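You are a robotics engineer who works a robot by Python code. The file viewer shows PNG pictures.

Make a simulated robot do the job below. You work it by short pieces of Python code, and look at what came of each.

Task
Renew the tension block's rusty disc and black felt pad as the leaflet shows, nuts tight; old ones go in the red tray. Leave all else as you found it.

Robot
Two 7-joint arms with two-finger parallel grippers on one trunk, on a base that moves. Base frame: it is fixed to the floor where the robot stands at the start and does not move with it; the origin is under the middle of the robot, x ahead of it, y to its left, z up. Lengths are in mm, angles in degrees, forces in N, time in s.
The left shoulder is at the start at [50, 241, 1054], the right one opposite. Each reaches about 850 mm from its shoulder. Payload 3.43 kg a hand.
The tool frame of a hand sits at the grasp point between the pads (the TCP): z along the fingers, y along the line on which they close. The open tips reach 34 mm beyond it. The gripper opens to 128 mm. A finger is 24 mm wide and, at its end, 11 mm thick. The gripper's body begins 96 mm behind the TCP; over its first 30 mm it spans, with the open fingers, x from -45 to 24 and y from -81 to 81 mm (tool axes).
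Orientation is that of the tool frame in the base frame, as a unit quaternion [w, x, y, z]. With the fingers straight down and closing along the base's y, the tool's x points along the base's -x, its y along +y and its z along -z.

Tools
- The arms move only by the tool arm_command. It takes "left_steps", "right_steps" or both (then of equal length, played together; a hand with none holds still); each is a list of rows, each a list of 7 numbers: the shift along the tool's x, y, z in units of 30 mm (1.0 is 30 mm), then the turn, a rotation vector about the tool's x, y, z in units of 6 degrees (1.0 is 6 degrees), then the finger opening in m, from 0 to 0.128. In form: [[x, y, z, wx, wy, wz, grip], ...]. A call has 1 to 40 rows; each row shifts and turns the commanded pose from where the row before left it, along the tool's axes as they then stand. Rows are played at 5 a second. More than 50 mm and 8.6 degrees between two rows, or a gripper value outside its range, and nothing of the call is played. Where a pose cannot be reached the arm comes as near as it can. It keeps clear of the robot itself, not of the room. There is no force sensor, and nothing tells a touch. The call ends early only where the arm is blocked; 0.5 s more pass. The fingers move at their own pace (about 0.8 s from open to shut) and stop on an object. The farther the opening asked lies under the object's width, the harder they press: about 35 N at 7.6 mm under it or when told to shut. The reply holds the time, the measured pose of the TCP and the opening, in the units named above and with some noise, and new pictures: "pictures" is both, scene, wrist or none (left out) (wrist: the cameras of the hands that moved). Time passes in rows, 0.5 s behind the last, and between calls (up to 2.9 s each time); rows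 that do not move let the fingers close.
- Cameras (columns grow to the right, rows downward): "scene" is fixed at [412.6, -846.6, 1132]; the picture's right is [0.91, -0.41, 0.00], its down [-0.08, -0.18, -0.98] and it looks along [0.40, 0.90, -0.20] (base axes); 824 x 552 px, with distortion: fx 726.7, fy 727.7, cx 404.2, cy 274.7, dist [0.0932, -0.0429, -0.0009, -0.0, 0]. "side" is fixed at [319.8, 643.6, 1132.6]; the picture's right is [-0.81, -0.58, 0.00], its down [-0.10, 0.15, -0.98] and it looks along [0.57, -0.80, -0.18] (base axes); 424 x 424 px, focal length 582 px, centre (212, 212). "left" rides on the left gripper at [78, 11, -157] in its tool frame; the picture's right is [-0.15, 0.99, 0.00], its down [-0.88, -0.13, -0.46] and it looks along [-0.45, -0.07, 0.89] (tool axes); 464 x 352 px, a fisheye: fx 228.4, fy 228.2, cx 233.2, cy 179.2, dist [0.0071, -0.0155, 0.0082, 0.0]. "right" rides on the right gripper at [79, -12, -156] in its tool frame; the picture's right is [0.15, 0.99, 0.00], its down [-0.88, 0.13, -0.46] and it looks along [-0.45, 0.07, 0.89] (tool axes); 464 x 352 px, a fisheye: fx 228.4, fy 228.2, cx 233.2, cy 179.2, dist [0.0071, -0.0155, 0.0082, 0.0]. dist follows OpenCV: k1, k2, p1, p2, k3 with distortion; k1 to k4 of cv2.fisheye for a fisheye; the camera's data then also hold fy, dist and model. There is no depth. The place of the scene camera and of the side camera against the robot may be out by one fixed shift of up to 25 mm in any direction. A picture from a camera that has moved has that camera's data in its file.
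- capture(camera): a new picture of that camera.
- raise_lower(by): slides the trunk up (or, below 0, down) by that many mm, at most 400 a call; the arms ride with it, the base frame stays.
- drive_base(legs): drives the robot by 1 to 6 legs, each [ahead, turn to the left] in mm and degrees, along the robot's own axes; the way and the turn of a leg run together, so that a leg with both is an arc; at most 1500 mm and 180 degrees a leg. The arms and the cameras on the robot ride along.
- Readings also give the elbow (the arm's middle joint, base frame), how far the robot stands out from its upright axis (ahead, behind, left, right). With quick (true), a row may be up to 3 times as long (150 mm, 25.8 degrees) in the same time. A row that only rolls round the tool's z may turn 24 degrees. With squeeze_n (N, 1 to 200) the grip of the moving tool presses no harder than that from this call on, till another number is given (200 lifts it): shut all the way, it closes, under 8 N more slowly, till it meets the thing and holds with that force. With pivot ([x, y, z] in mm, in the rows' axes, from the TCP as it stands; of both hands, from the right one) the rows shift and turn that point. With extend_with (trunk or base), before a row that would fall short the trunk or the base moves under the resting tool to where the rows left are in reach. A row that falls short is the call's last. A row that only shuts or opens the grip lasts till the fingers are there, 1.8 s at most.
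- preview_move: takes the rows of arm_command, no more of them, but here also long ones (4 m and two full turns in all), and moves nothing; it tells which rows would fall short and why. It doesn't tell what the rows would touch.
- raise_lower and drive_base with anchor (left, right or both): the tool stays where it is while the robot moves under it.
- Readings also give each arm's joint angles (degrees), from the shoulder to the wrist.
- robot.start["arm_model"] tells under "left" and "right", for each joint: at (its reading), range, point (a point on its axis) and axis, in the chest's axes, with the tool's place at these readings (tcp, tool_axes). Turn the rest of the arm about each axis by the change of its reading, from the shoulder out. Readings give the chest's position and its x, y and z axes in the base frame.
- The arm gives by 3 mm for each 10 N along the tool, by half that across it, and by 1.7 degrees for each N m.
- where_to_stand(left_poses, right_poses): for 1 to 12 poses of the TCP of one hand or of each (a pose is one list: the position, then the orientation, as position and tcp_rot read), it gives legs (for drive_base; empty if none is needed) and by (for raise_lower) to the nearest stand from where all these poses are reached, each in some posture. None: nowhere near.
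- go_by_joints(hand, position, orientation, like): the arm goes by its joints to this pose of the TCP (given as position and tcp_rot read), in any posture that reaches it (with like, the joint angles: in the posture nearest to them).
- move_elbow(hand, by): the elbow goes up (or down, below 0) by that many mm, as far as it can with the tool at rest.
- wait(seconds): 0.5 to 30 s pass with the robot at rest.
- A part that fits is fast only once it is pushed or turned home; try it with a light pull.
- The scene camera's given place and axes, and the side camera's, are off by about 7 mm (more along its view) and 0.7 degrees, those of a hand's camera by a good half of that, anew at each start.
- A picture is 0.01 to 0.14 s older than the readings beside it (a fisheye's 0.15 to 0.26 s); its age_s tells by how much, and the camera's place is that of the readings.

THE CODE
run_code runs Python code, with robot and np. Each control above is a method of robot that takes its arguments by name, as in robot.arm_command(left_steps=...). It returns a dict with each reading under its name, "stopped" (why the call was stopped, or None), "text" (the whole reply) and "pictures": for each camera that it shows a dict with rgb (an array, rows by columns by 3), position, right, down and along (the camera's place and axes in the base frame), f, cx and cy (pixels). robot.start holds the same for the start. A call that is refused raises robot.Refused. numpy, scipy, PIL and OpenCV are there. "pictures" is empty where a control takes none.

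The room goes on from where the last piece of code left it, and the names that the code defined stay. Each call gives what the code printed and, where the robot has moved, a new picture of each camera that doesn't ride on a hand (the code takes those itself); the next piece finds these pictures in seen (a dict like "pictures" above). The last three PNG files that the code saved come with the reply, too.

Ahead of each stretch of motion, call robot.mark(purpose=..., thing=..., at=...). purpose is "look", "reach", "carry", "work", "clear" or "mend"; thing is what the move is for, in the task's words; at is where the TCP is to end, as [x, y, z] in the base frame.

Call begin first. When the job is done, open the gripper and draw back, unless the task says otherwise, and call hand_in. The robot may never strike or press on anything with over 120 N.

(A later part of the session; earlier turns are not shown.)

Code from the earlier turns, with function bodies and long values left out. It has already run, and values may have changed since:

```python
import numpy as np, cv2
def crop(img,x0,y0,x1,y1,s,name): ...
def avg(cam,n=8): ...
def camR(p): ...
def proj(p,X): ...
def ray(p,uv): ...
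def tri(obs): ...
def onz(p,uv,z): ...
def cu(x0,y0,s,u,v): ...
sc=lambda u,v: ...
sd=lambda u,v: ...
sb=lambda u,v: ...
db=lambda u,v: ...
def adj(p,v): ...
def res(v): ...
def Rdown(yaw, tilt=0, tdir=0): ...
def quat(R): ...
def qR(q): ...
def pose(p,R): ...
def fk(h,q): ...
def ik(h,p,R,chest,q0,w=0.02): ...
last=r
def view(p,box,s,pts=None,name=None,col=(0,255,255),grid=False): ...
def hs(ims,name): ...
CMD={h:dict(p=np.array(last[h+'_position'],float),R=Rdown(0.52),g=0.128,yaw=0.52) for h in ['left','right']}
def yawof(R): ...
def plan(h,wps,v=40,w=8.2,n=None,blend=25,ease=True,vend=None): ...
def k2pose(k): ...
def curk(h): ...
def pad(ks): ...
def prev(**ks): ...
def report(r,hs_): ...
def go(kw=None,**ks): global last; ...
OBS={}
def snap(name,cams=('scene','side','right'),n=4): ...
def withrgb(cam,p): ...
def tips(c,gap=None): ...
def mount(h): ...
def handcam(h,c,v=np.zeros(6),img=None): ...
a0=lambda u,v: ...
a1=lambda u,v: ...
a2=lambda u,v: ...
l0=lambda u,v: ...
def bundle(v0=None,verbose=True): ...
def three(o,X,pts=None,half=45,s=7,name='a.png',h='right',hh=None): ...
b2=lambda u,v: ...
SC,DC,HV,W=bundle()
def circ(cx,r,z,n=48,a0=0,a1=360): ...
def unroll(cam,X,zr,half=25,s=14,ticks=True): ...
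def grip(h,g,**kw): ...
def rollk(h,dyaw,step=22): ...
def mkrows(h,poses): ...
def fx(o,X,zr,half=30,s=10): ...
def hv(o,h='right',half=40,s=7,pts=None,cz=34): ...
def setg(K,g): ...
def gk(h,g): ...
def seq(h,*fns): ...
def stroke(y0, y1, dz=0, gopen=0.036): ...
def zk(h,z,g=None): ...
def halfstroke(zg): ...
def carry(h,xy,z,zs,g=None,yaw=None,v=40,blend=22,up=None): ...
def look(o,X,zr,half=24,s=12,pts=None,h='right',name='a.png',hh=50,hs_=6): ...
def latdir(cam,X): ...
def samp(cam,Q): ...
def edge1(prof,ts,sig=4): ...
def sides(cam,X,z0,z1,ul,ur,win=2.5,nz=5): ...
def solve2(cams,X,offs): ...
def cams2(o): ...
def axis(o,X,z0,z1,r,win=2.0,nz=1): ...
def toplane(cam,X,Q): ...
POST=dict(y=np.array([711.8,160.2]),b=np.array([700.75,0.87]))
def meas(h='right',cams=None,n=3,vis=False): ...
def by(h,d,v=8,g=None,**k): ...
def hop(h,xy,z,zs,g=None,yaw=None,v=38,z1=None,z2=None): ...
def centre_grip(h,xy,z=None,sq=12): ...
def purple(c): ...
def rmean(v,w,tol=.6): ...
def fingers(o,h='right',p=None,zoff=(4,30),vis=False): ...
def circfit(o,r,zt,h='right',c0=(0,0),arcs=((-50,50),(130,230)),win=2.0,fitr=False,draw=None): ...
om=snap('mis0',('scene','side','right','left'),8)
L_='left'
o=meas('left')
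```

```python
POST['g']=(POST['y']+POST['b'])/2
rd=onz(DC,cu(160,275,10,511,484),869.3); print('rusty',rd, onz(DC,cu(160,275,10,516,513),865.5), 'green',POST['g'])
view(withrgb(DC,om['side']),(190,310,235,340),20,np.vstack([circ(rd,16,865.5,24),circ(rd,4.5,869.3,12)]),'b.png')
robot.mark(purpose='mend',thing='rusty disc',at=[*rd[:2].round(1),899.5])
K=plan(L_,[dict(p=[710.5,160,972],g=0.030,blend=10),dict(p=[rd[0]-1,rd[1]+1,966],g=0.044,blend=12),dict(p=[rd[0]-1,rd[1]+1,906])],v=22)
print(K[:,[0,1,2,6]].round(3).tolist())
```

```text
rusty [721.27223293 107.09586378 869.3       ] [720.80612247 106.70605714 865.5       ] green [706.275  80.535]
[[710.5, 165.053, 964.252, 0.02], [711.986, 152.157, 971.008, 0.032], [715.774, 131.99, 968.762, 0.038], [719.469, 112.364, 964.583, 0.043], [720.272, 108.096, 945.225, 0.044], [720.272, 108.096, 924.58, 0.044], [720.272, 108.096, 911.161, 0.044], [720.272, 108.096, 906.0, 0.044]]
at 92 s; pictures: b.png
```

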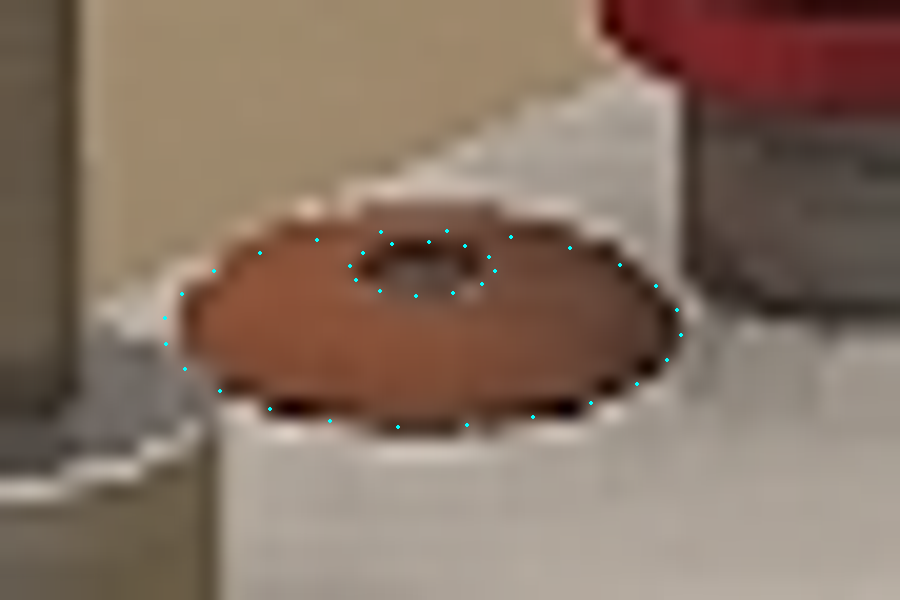

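```python
def truec(o,h): return dict(p=o['true'],R=o['cmd'][h]['R'])
rd=np.array([720.6,106.6])
cam=handcam('left',truec(o,'left'),HV['left'],o['left'])
u,v=np.round(proj(cam,[*rd,866])[0]).astype(int)
view(cam,(u-50,v-50,u+50,v+80),6,np.vstack([circ(rd,16,865.5,24),circ(POST['g'],14,937.4,24),circ(POST['y'],17,885.5,24)]),'b.png')
```

```text
at 92 s; pictures: b.png
```

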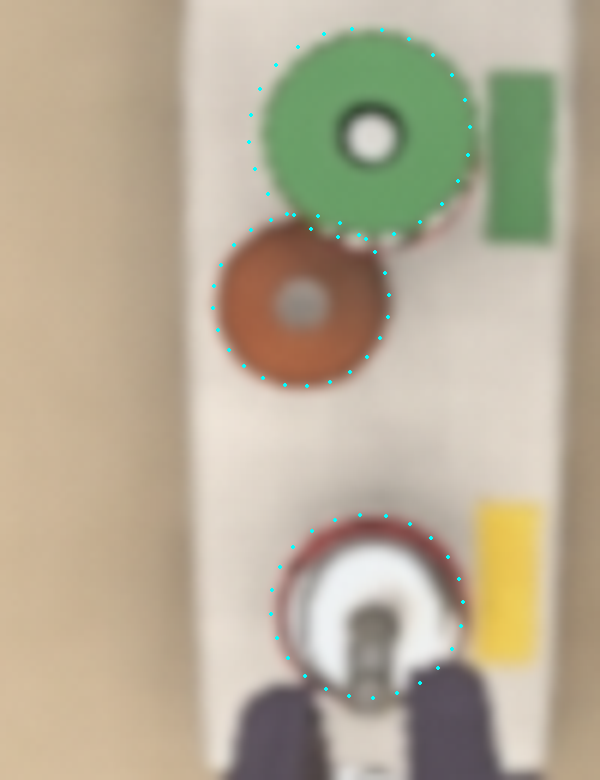

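```python
rd=np.array([721.3,107.3]); t=rd+[-1,0.8]
K=plan(L_,[dict(p=[710.5,162,971],g=0.024,yaw=90,blend=10),dict(p=[*t,975],g=0.042,yaw=60.5,blend=6),dict(p=[*t,901.5])],v=22)
print(K[:,[0,1,2,3,6]].round(3).tolist())
go(left=K); o=meas('left',vis=True)
hs(fx(o,np.r_[rd,0],(855,905),36,9)+[hv(o,'left',40,7)],'a.png')
```

```text
[[710.5, 165.572, 964.468, 92.552, 0.018], [711.584, 156.213, 971.119, 86.862, 0.026], [714.07, 142.367, 972.457, 79.255, 0.031], [716.597, 128.467, 973.489, 71.647, 0.035], [719.124, 114.566, 974.52, 64.039, 0.04], [720.3, 108.1, 960.692, 60.5, 0.042], [720.3, 108.1, 940.281, 60.5, 0.042], [720.3, 108.1, 919.87, 60.5, 0.042], [720.3, 108.1, 906.603, 60.5, 0.042], [720.3, 108.1, 901.5, 60.5, 0.042]]
L cmd [720.3 108.1 901.5] yaw 60.5 | meas-cmd [ 1.7 -0.4  1. ] rot [-0.06  0.1   0.01] gap 42.0 q [97, 18, -105, 92, -84, 77, -47] chest z 1175.3
  width err [2.46 2.03] dz [-0.88  0.25] [ 33. 104.]
  m16 true [722.33 110.62 904.95] -read [0.3 2.9 2.4] -cmd [2.  2.5 3.4]
at 94 s; pictures: scene, side, a.png
```

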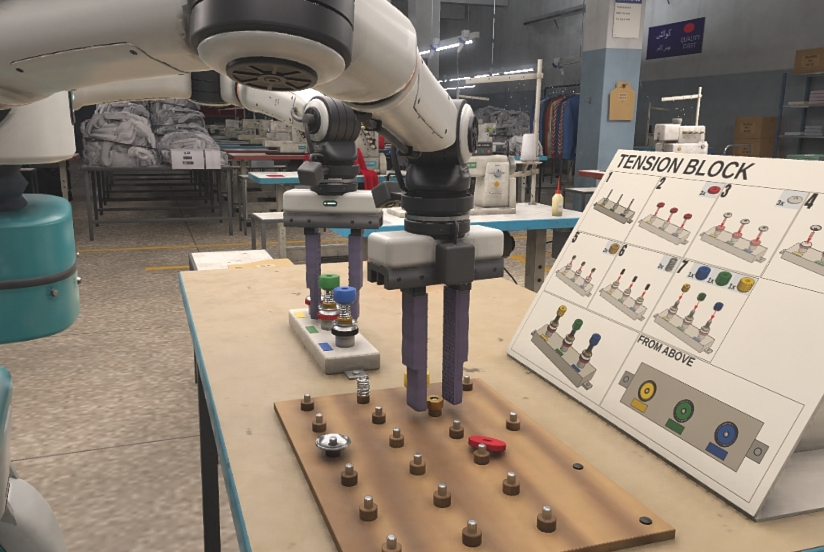

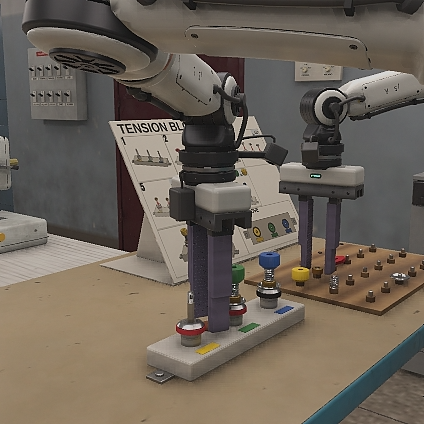

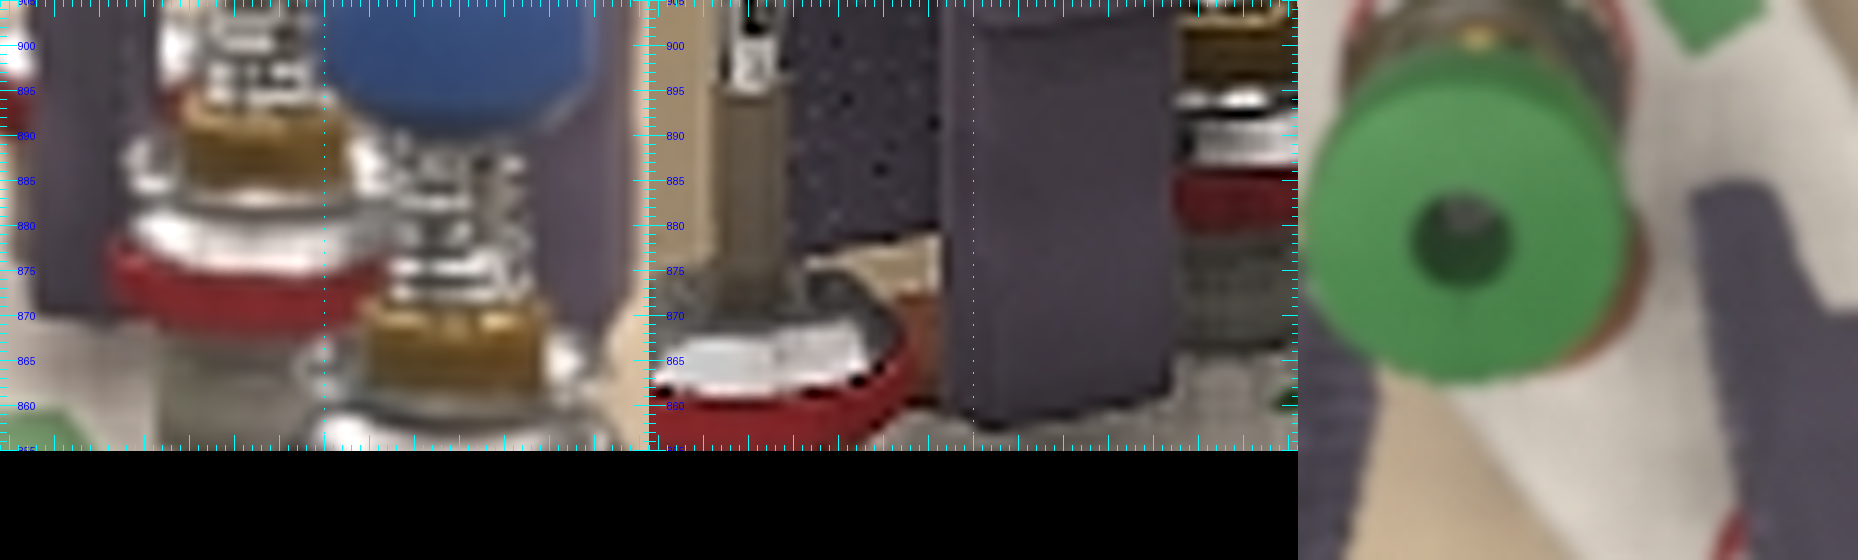

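```python
go(left=by(L_,[-1.3,-0.6,-5.2],v=2.5)); 
grip(L_,0.0,squeeze_n=12); o=meas('left',vis=True)
hs(fx(o,np.r_[rd,0],(850,900),36,9)+[hv(o,'left',40,7)],'a.png')
```

```text
L cmd [719.  107.5 896.3] yaw 60.5 | meas-cmd [3.  0.4 1.6] rot [0.   0.   0.01] gap 42.2 q [96, 18, -105, 92, -84, 76, -47] chest z 1175.3
L cmd [719.  107.5 896.3] yaw 60.5 | meas-cmd [ 0.8 -0.2  5. ] rot [-0.24 -0.27  0.01] gap 23.1 q [96, 18, -105, 93, -84, 77, -47] chest z 1174.1
  width err [1.67 2.21] dz [ 0.11 -0.04] [15. 78.]
  m17 true [720.96 108.52 902.51] -read [1.2 1.2 1.2] -cmd [2.  1.  6.2]
at 97 s; pictures: scene, side, a.png
```

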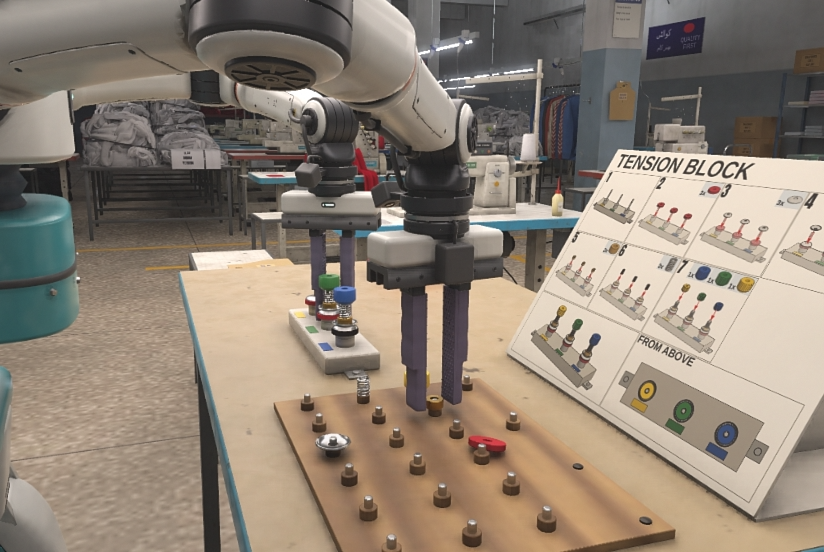

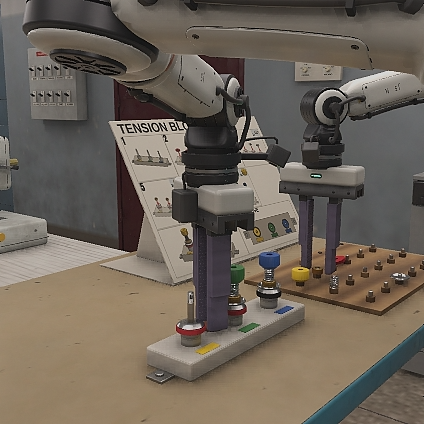

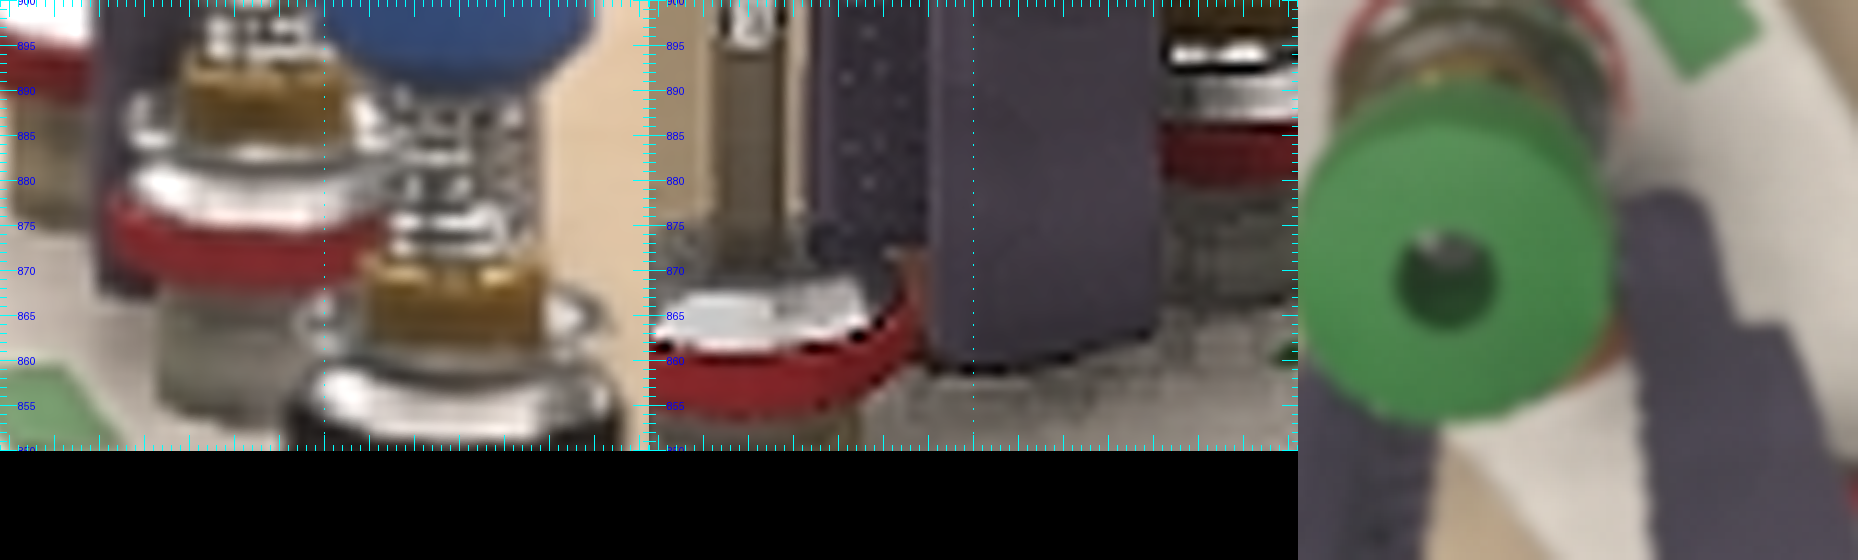

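```python
robot.mark(purpose='mend',thing='rusty disc',at=[721.3,107.3,898.5])
go(dict(squeeze_n=200),left=seq(L_,lambda:by(L_,[0,0,3.0],g=0.037),lambda:gk(L_,0.037),lambda:by(L_,[0,0,-5.5],v=2.5))); o=meas('left',vis=True)
hs(fx(o,np.r_[rd,0],(850,900),36,9)+[hv(o,'left',40,7)],'a.png')
```

```text
L cmd [719.  107.5 893.8] yaw 60.5 | meas-cmd [ 0.5 -0.1  4.6] rot [-0.06  0.1   0.01] gap 37.0 q [96, 18, -105, 92, -85, 77, -47] chest z 1174.1
  width err [ 2.63 -3.26] dz [-0.14  0.09] [33. 67.]
  m18 true [718.99 107.4  899.92] -read [-0.5 -0.   1.5] -cmd [-0.  -0.1  6.1]
at 99 s; pictures: scene, side, a.png
```

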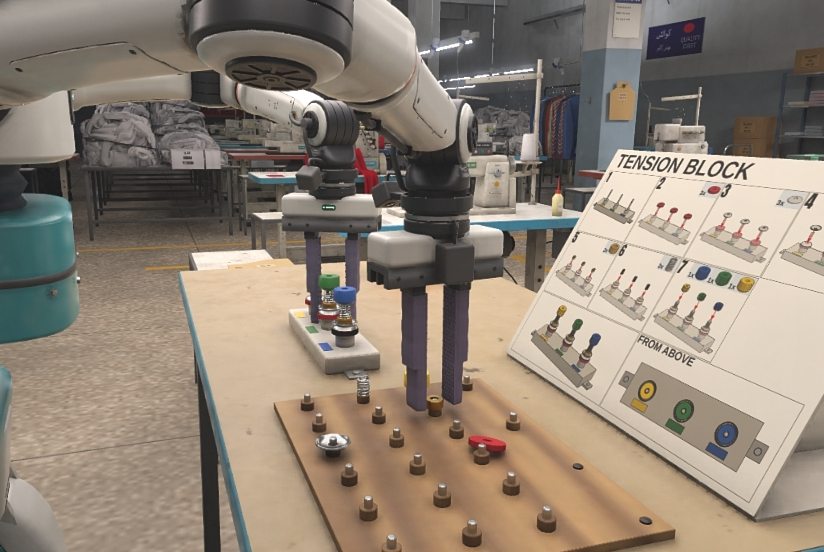

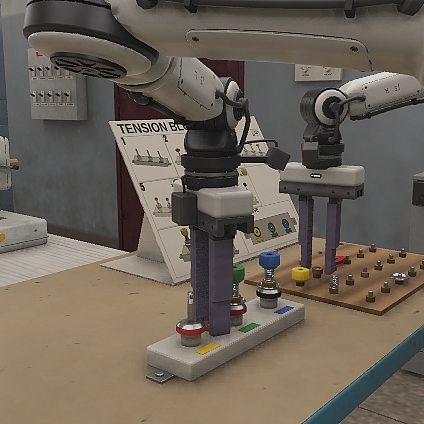

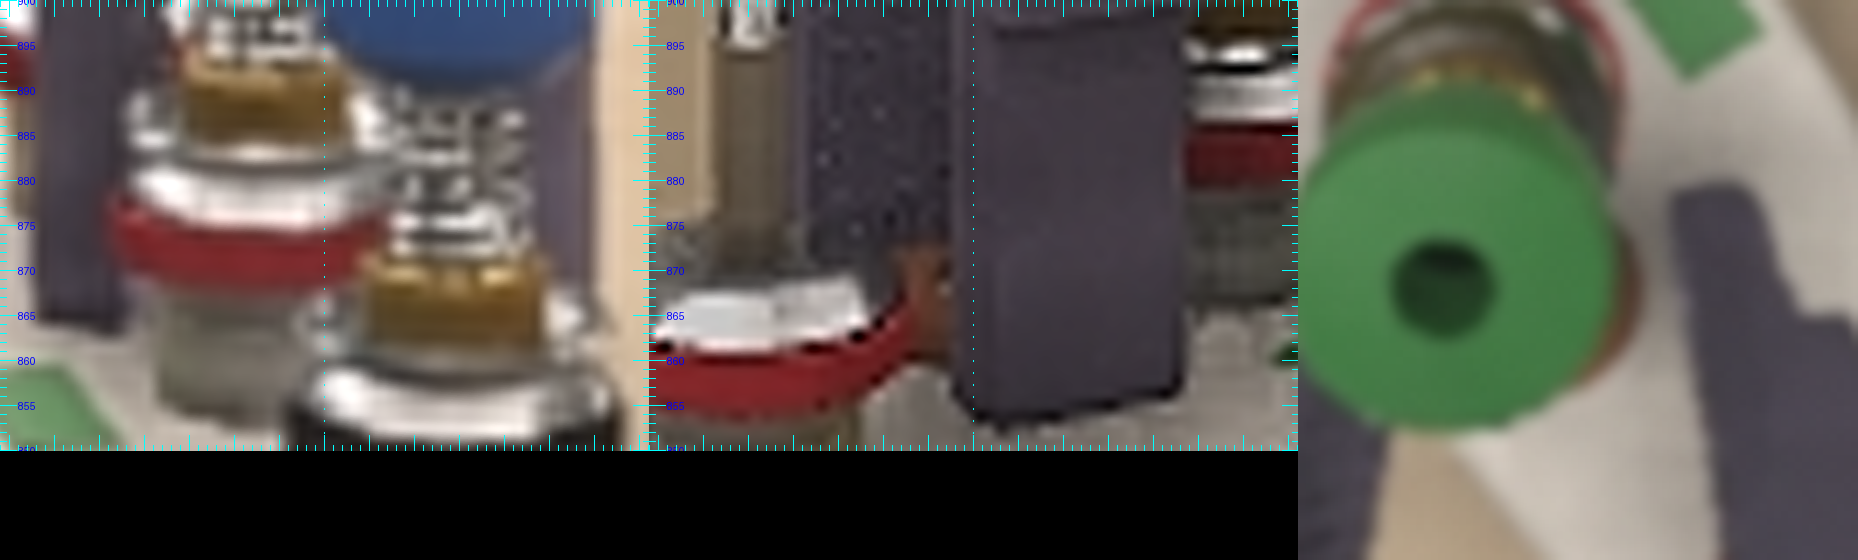

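```python
K=np.vstack([gk(L_,0.029)]*3)
go(dict(squeeze_n=12),left=K); o=meas('left',vis=True)
hs(fx(o,np.r_[rd,0],(850,900),36,9)+[hv(o,'left',40,7)],'a.png')
```

```text
L cmd [719.  107.5 893.8] yaw 60.5 | meas-cmd [ 0.9 -0.6  4.6] rot [ 0.    0.   -0.09] gap 30.4 q [96, 18, -105, 92, -85, 77, -47] chest z 1174.0
  width err [ 0.32 -2.92] dz [ 0.43 -0.22] [27. 84.]
  m19 true [720.56 104.87 899.07] -read [ 0.7 -2.   0.7] -cmd [ 1.6 -2.6  5.3]
at 101 s; pictures: scene, side, a.png
```

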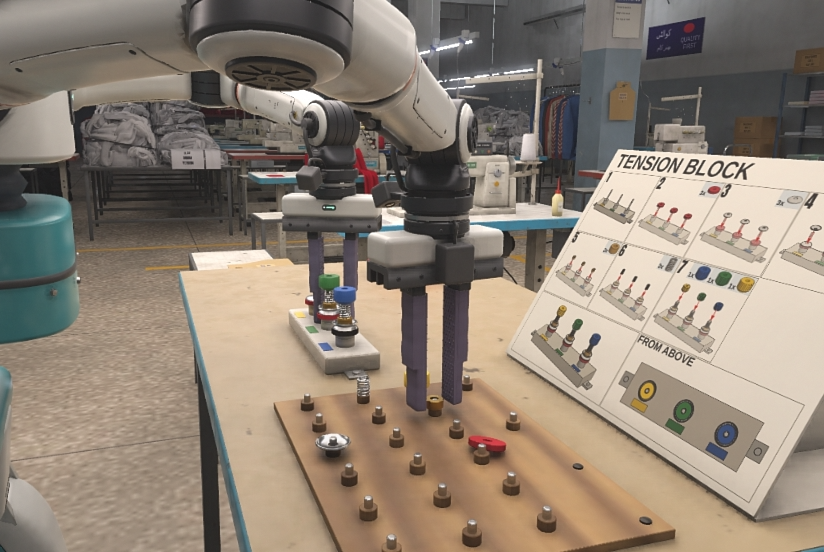

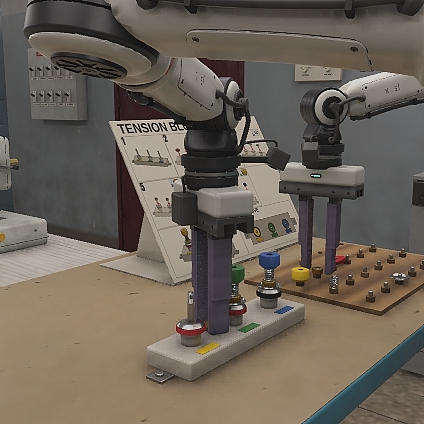

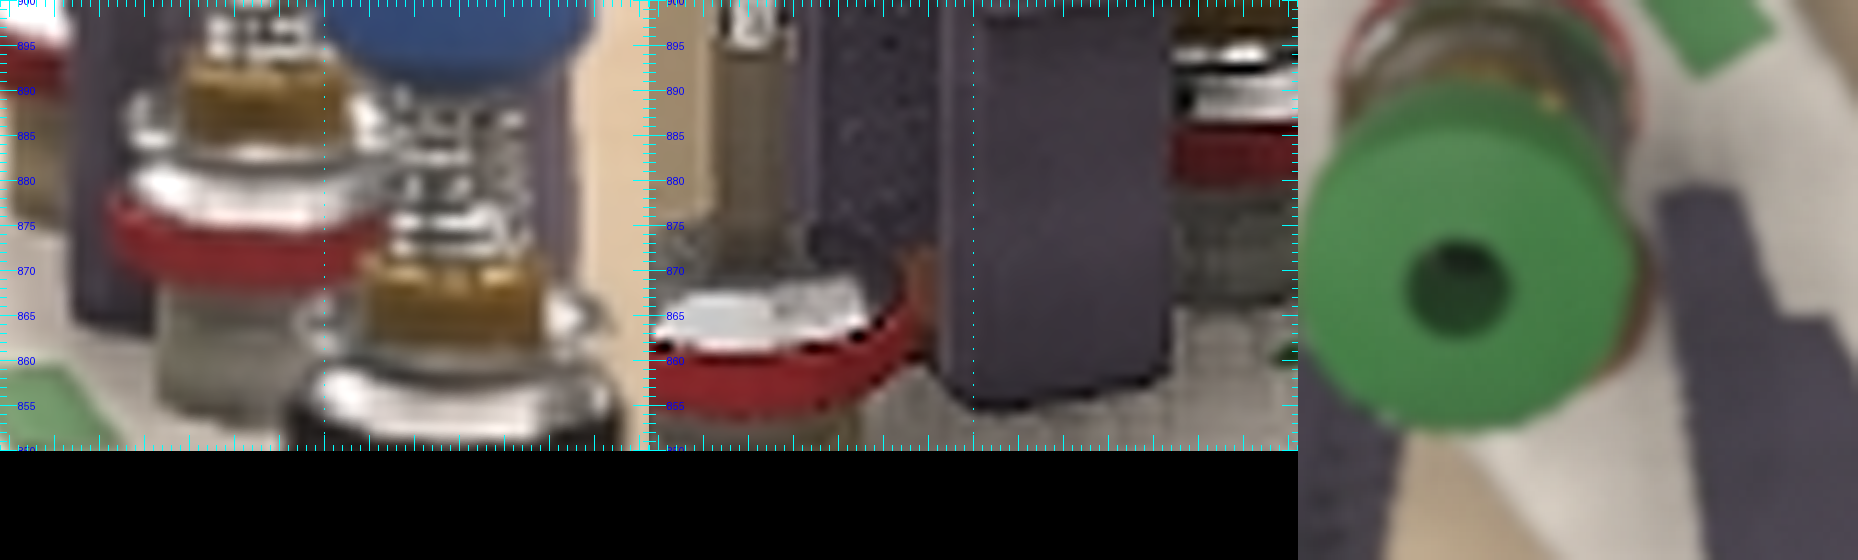

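```python
u60=np.array([np.cos(np.radians(60.5)),np.sin(np.radians(60.5)),0])
go(left=seq(L_,lambda:by(L_,[0,0,5.5],v=2),lambda:by(L_,u60*8+[0,0,2],v=3.5))); o=meas('left',vis=True)
hs(fx(o,np.r_[rd,0],(850,900),36,9)+[hv(o,'left',40,7)],'a.png')
```

```text
L cmd [722.9 114.5 901.3] yaw 60.5 | meas-cmd [2.3 0.4 0.9] rot [ 0.04  0.16 -0.09] gap 30.4 q [96, 19, -105, 92, -84, 77, -48] chest z 1174.7
  width err [0.95 0.21] dz [-0.51  0.2 ] [25. 72.]
  m20 true [725.52 115.58 903.33] -read [0.3 0.7 1.1] -cmd [2.6 1.1 2. ]
at 103 s; pictures: scene, side, a.png
```

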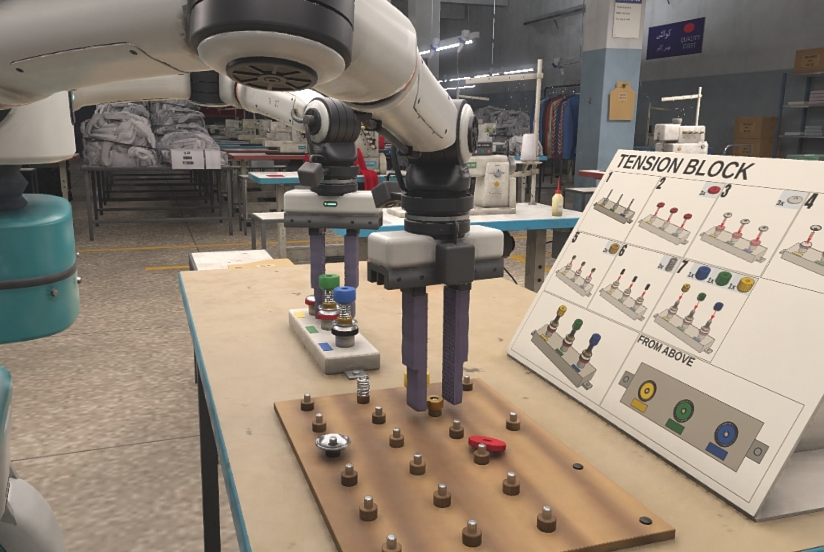

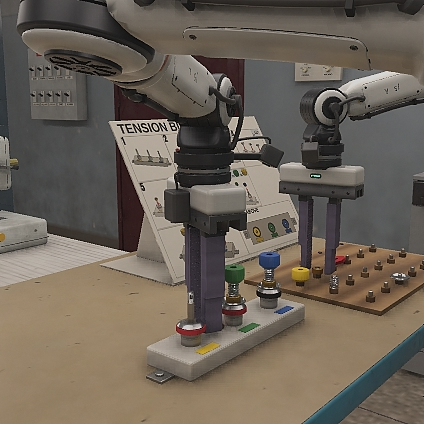

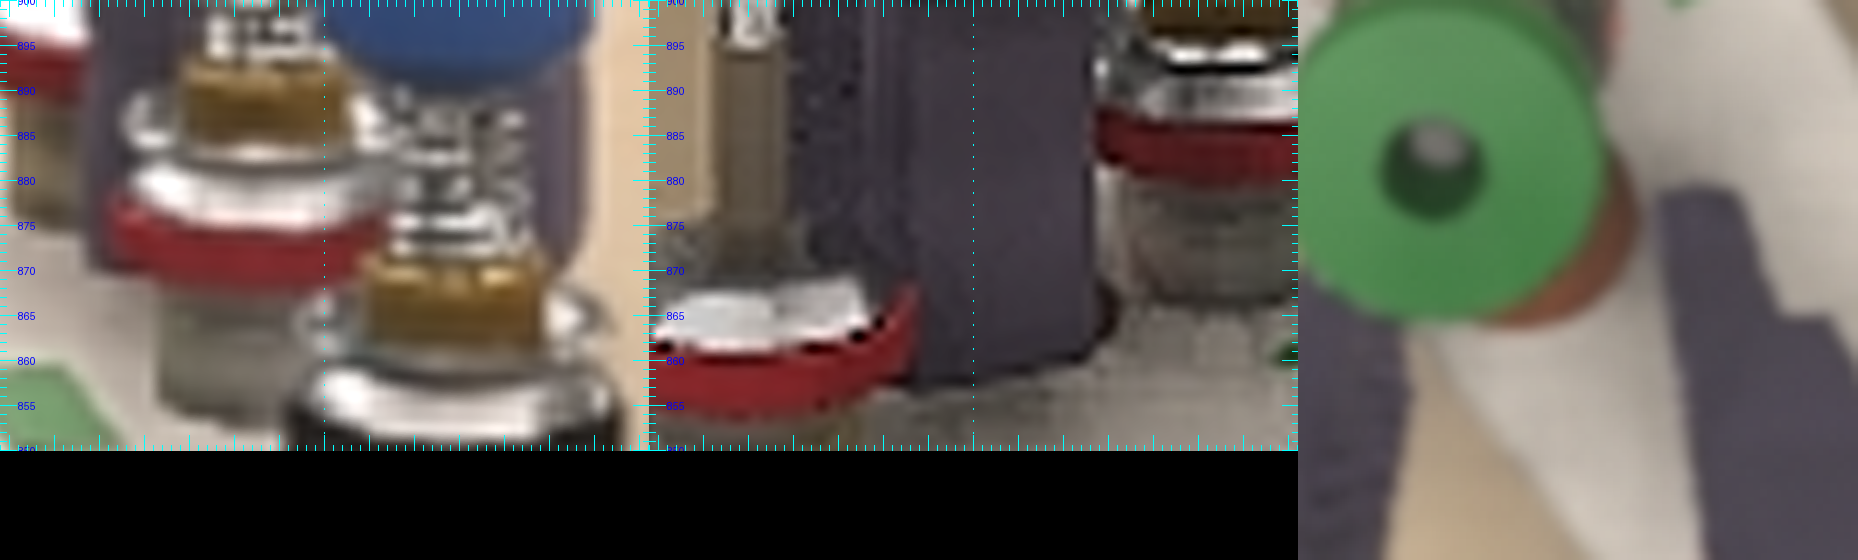

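```python
K=seq(L_,lambda:plan(L_,[dict(p=[719,107.5,901],g=0.035),dict(p=[719,107.5,894.6])],v=4,blend=2))
go(dict(squeeze_n=200),left=K); oa=meas('left')
go(dict(squeeze_n=6),left=np.vstack([gk(L_,0.0)]*2)); o=meas('left',vis=True)
hs([fx(o,np.r_[rd,0],(850,900),36,9)[1],hv(oa,'left',40,7),hv(o,'left',40,7)],'a.png')
```

```text
L cmd [719.  107.5 894.6] yaw 60.5 | meas-cmd [1.6 0.6 3.5] rot [ 0.04  0.16 -0.09] gap 34.6 q [96, 18, -105, 92, -85, 77, -47] chest z 1174.8
  m21 true [720.45 107.47 899.34] -read [-0.1 -0.6  1.2] -cmd [ 1.5 -0.   4.7]
L cmd [719.  107.5 894.6] yaw 60.5 | meas-cmd [ 1.8 -0.3  3.2] rot [ 0.04  0.16 -0.09] gap 28.0 q [96, 18, -105, 92, -85, 77, -47] chest z 1174.8
  width err [ 0.38 -0.47] dz [-0.25  0.16] [47. 88.]
  m22 true [720.53 107.46 900.07] -read [-0.3  0.3  2.3] -cmd [ 1.5 -0.   5.5]
at 105 s; pictures: scene, side, a.png
```

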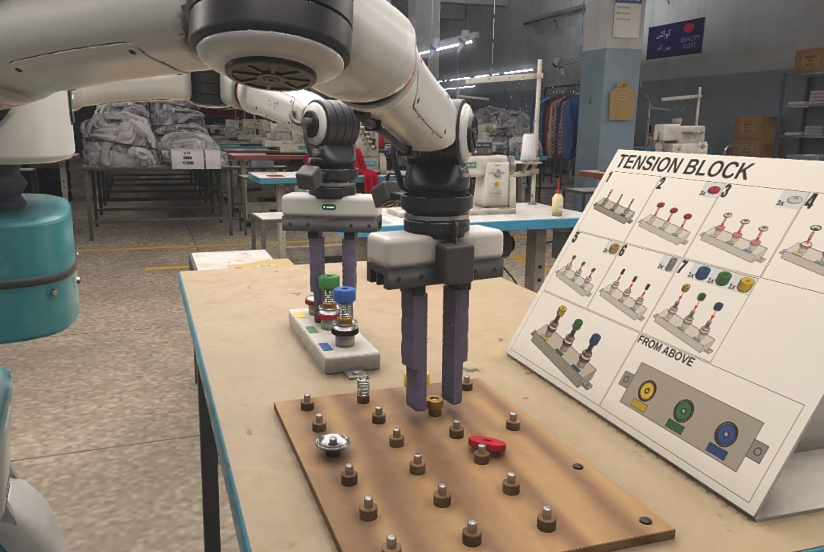

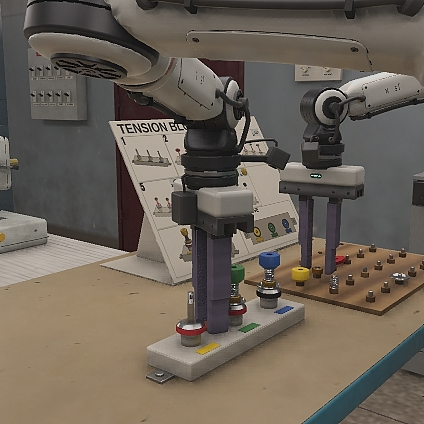

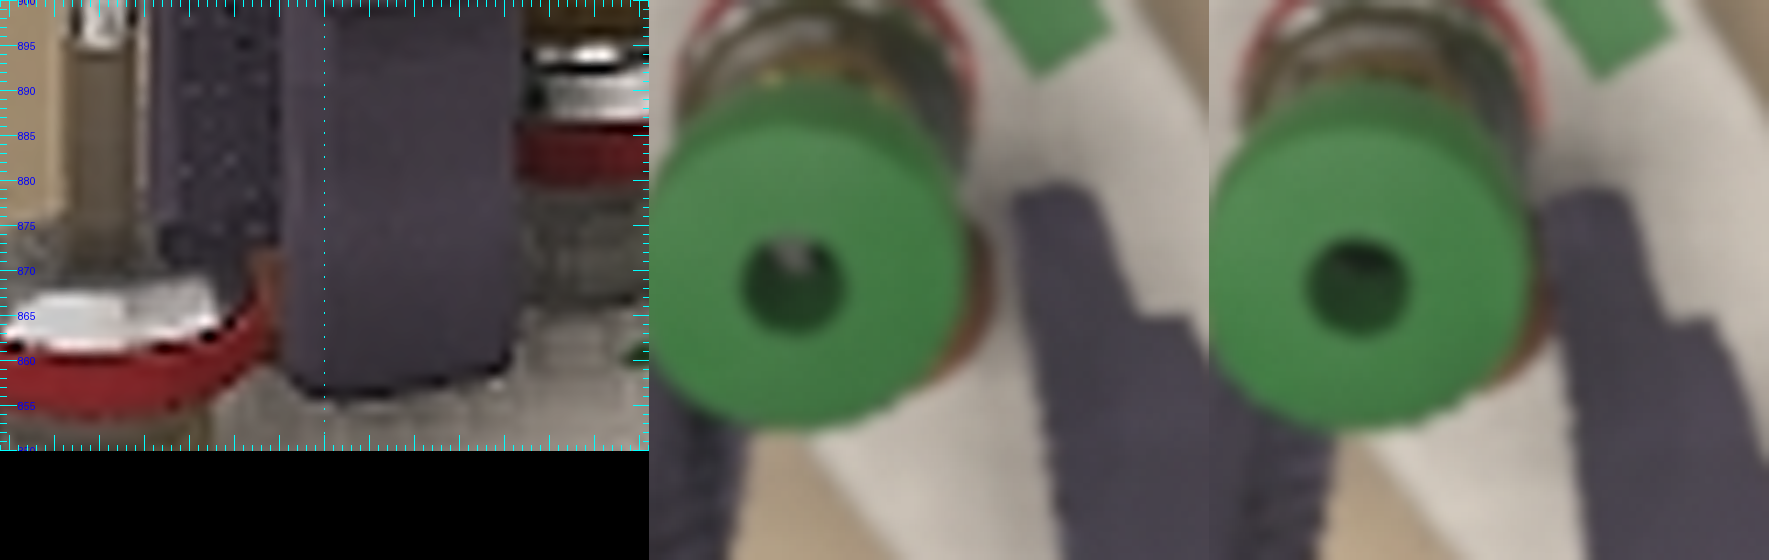

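```python
go(left=by(L_,[0,0,6.0],v=1.6)); o=meas('left',vis=True)
hs([fx(o,np.r_[rd,0],(850,900),36,9)[1],hv(o,'left',40,7)],'a.png')
```

```text
L cmd [719.  107.5 900.6] yaw 60.5 | meas-cmd [ 0.9 -0.6  1.8] rot [ 0.    0.   -0.24] gap 15.0 q [96, 18, -105, 92, -84, 77, -47] chest z 1174.8
  width err [ 2.   -2.78] dz [-0.29  0.16] [30. 95.]
  m23 true [721.71 106.27 899.97] -read [ 1.8 -0.6 -2.4] -cmd [ 2.7 -1.2 -0.6]
at 108 s; pictures: scene, side, a.png
```

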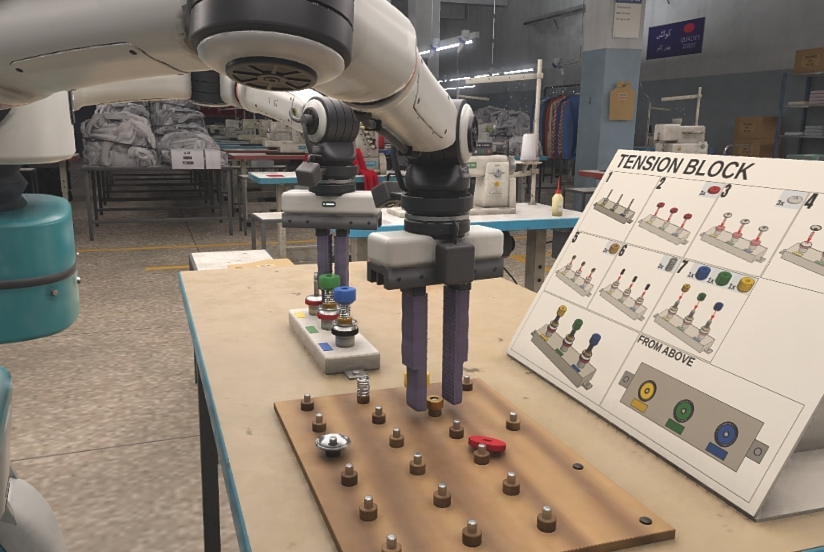

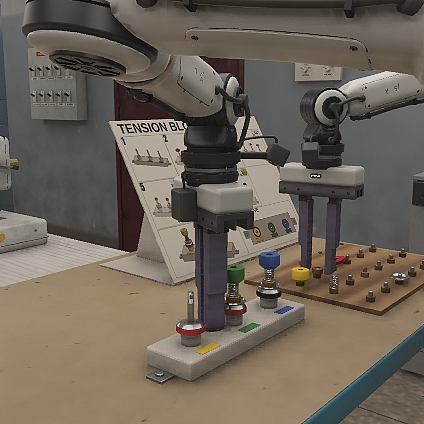

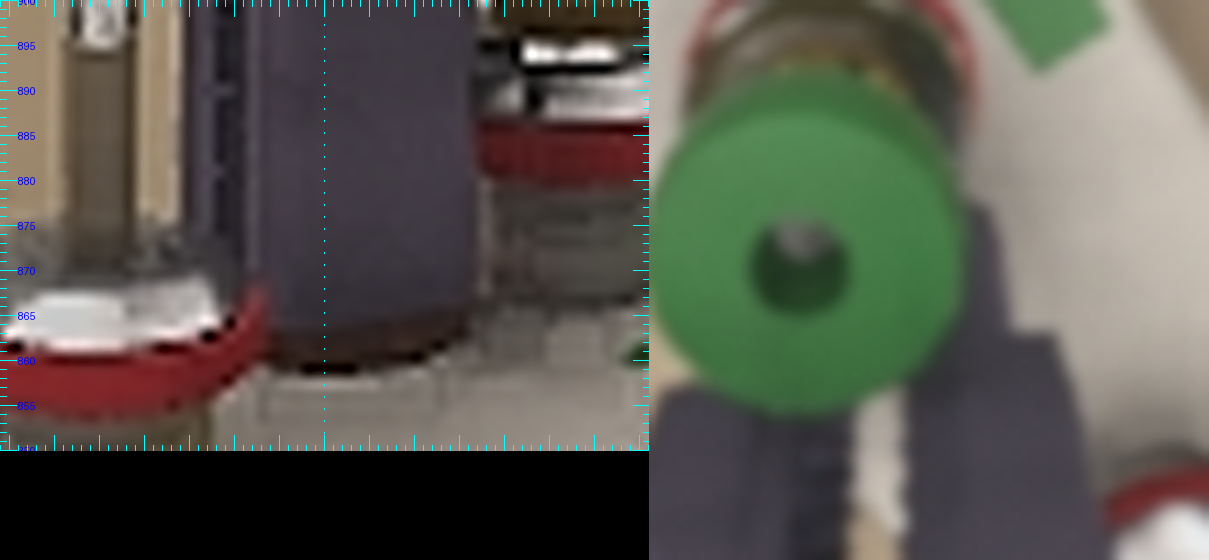

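```python
ub=np.r_[(POST['y']-POST['b'])/np.linalg.norm(POST['y']-POST['b']),0]; nb=np.array([ub[1],-ub[0],0])
print(ub,nb,'disc from axis',(np.r_[rd,0]-np.r_[POST['g'],0])@nb)
# block's far edge, seen in the earlier right-hand picture
q=OBS['o2']; cam=handcam('right',dict(p=fingers(q),R=q['cmd']['right']['R']),HV['right'],q['right'])
for s_ in (0,15,30,45):
    ts=np.arange(28,42,.1); Q=(np.r_[POST['g'],864.8]+ub*s_)[None,None]+ts[None,:,None]*nb+np.linspace(-4,4,9)[:,None,None]*ub
    print(s_,edge1(samp(cam,Q).mean(0),ts))
ts=np.arange(-20,20,.1); Q=(np.r_[POST['g'],864.8])[None,None]+ts[None,:,None]*nb+np.linspace(-1,1,3)[:,None,None]*ub; Q[...,2]=937.4
pr=samp(cam,Q).mean(0); print('green nut edges',edge1(pr[:100],ts[:100]),edge1(pr[300:],ts[300:]))
robot.mark(purpose='mend',thing='rusty disc',at=[737,106,902])
go(dict(squeeze_n=200),left=seq(L_,lambda:by(L_,[0,0,0.5],g=0.010),lambda:by(L_,[0,0,-2.5],v=1.5),lambda:by(L_,nb*14,v=2.5))); o=meas('left',vis=True)
hs([fx(o,np.r_[rd+nb[:2]*14,0],(845,895),36,9)[1],hv(o,'left',50,6)],'a.png')
```

```text
[0.06918673 0.99760373 0.        ] [ 0.99760373 -0.06918673  0.        ] disc from axis 13.137213259638873
0 (32.188776250355936, 4.391942977905273)
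15 (32.725653659952854, 5.7348856925964355)
30 (32.985612877724876, 4.247023105621338)
45 (33.106784295811984, 4.317921161651611)
green nut edges (-14.801635258827782, 1.9402689933776855) (11.700136236272884, 11.007795333862305)
L cmd [733.  106.5 898.6] yaw 60.5 | meas-cmd [ 0.1 -0.3  4. ] rot [-0.06  0.1  -0.09] gap 10.3 q [96, 17, -104, 89, -84, 78, -50] chest z 1174.8
  width err [0.01 2.85] dz [-0.58  0.19] [13. 11.]
  m24 true [734.42 107.77 902.99] -read [1.3 1.6 0.4] -cmd [1.5 1.2 4.4]
at 111 s; pictures: scene, side, a.png
```

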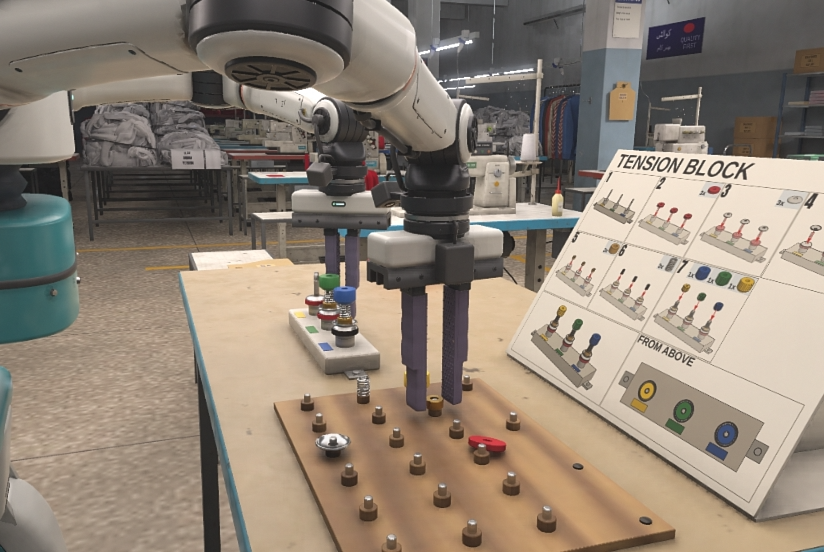

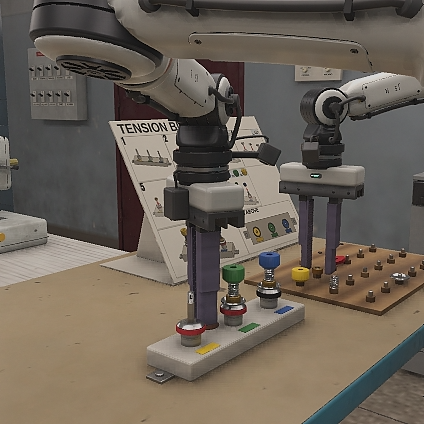

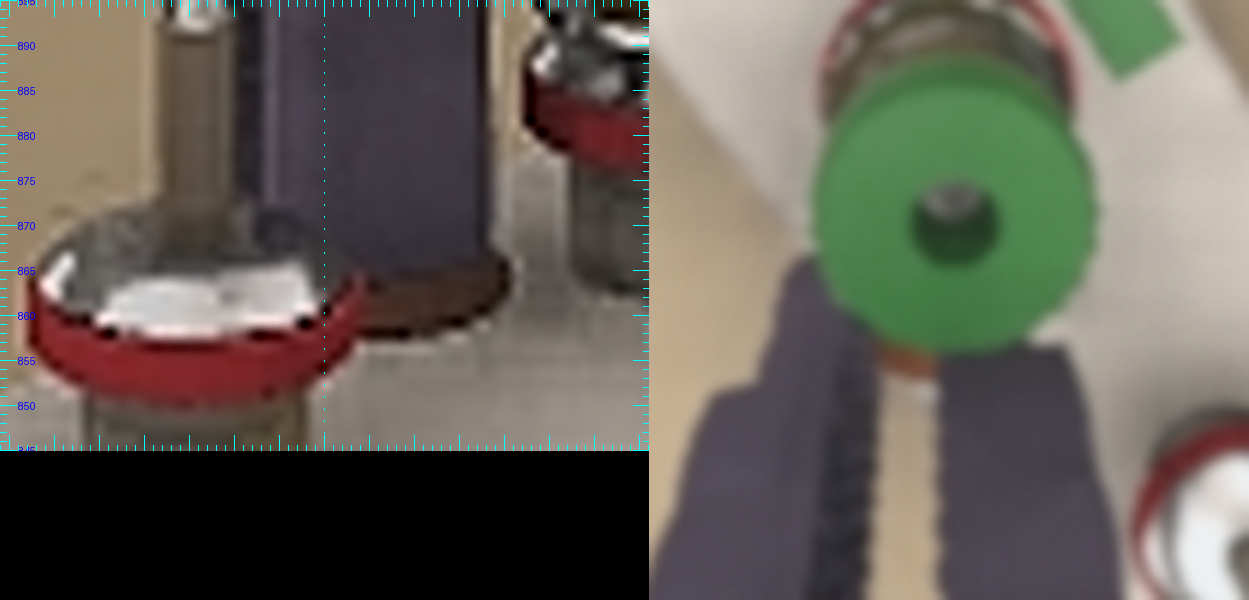

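```python
rd2=rd+nb[:2]*7
t=rd2+[-1.5,-0.3]
K=seq(L_,lambda:by(L_,[0,0,4.5],g=0.012),lambda:plan(L_,[dict(p=[*t,903],g=0.040)],v=4),lambda:gk(L_,0.040),lambda:by(L_,[0,0,-5.3],v=3))
go(left=K); o=meas('left',vis=True)
cam=handcam('left',dict(p=np.array(last['left_position'])+[.7,.7,1.2],R=CMD[L_]['R']),HV['left'],o['left'])
hs([view(withrgb(DC,o['side']),(175,300,235,345),11,circ(rd2,15.7,865.3,24)),view(cam,(170,100,290,210),5,np.vstack([circ(rd2,15.7,865.3,24),circ(POST['g'],14,937.4,24),[np.r_[POST['g'],864.8]+ub*s_+nb*34 for s_ in range(0,70,4)]]))],'a.png')
```

```text
L cmd [726.8 106.5 897.7] yaw 60.5 | meas-cmd [1.5 0.1 1.1] rot [-0.14 -0.21 -0.09] gap 40.2 q [96, 17, -104, 90, -85, 77, -48] chest z 1175.3
  width err [0.76 2.64] dz [-0.12  0.03] [34. 81.]
  m25 true [728.57 106.42 900.59] -read [ 0.3 -0.2  1.8] -cmd [ 1.8 -0.1  2.9]
at 112 s; pictures: scene, side, a.png
```

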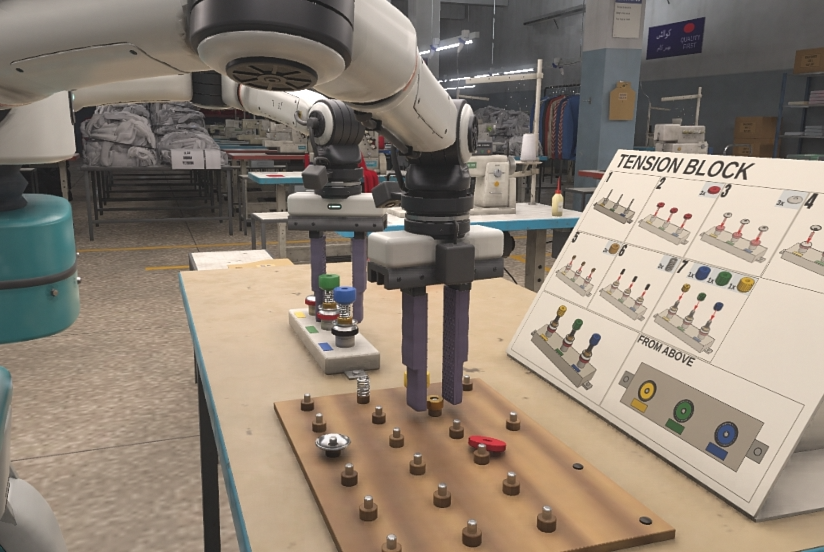

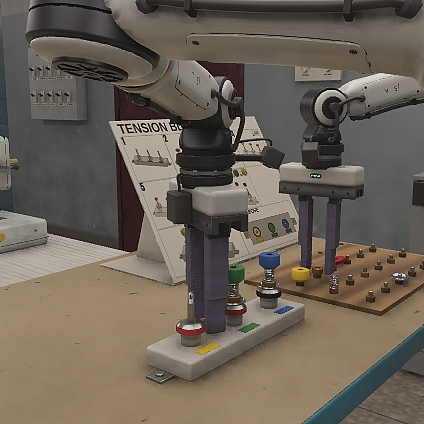

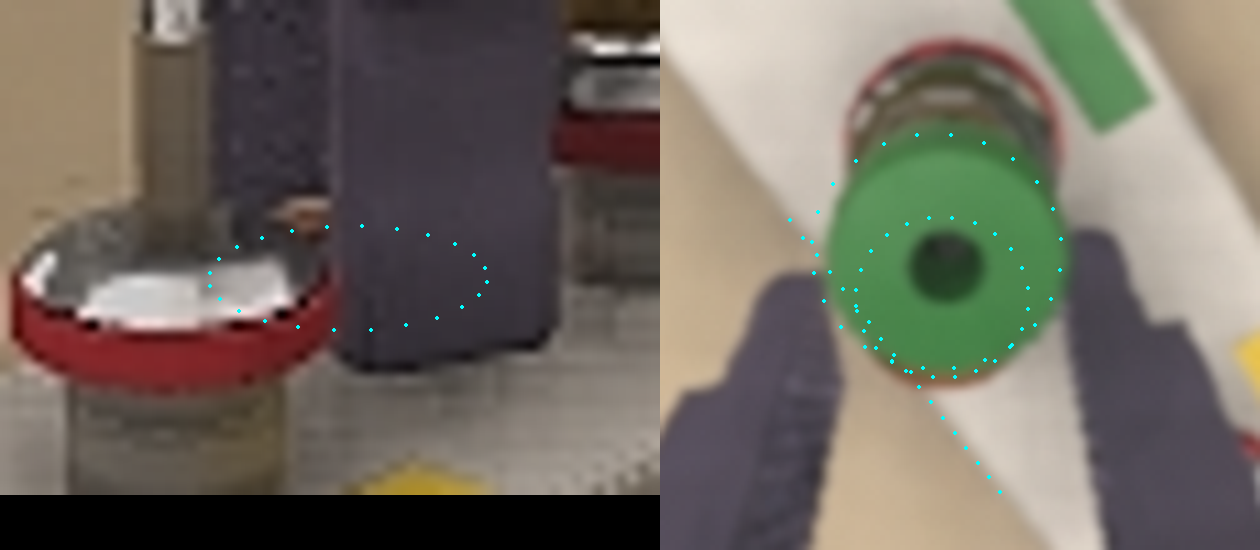

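```python
n2=-CMD[L_]['R'][:,1]; print(n2)
robot.mark(purpose='mend',thing='rusty disc',at=[740.5,100,900.5])
go(left=by(L_,n2*14+[0,0,0.2],v=2.5)); o=meas('left',vis=True)
def lview(o,rdx,name='a.png',p=None):
    cam=handcam('left',dict(p=np.array(o['read']['left_position'])+[.7,.7,1.2] if p is None else p,R=o['cmd'][L_]['R']),HV['left'],o['left'])
    hs([view(withrgb(DC,o['side']),(175,300,235,345),11,circ(rdx,15.7,865.3,24)),view(cam,(180,110,290,200),7,np.vstack([circ(rdx,15.7,865.3,24),[np.r_[POST['g'],864.8]+ub*s_+nb*34 for s_ in range(-10,70,4)]]))],name)
rd3=rd2+n2[:2]*8.7; print(rd3,(np.r_[rd3-POST['g'],0])@nb)
lview(o,rd3)
```

```text
[ 0.8703557  -0.49242356 -0.        ]
L cmd [739.   99.6 897.9] yaw 60.5 | meas-cmd [ 1.2 -0.   1.4] rot [-0.1  -0.06 -0.09] gap 40.2 q [95, 15, -104, 86, -84, 77, -50] chest z 1175.2
  width err [-1.08  0.05] dz [ 0.32 -0.1 ] [25. 82.]
  m26 true [741.95  99.73 900.66] -read [1.7 0.1 1.4] -cmd [3.  0.1 2.8]
[735.85532065 102.53160794] 27.9875648280319
at 114 s; pictures: scene, side, a.png
```

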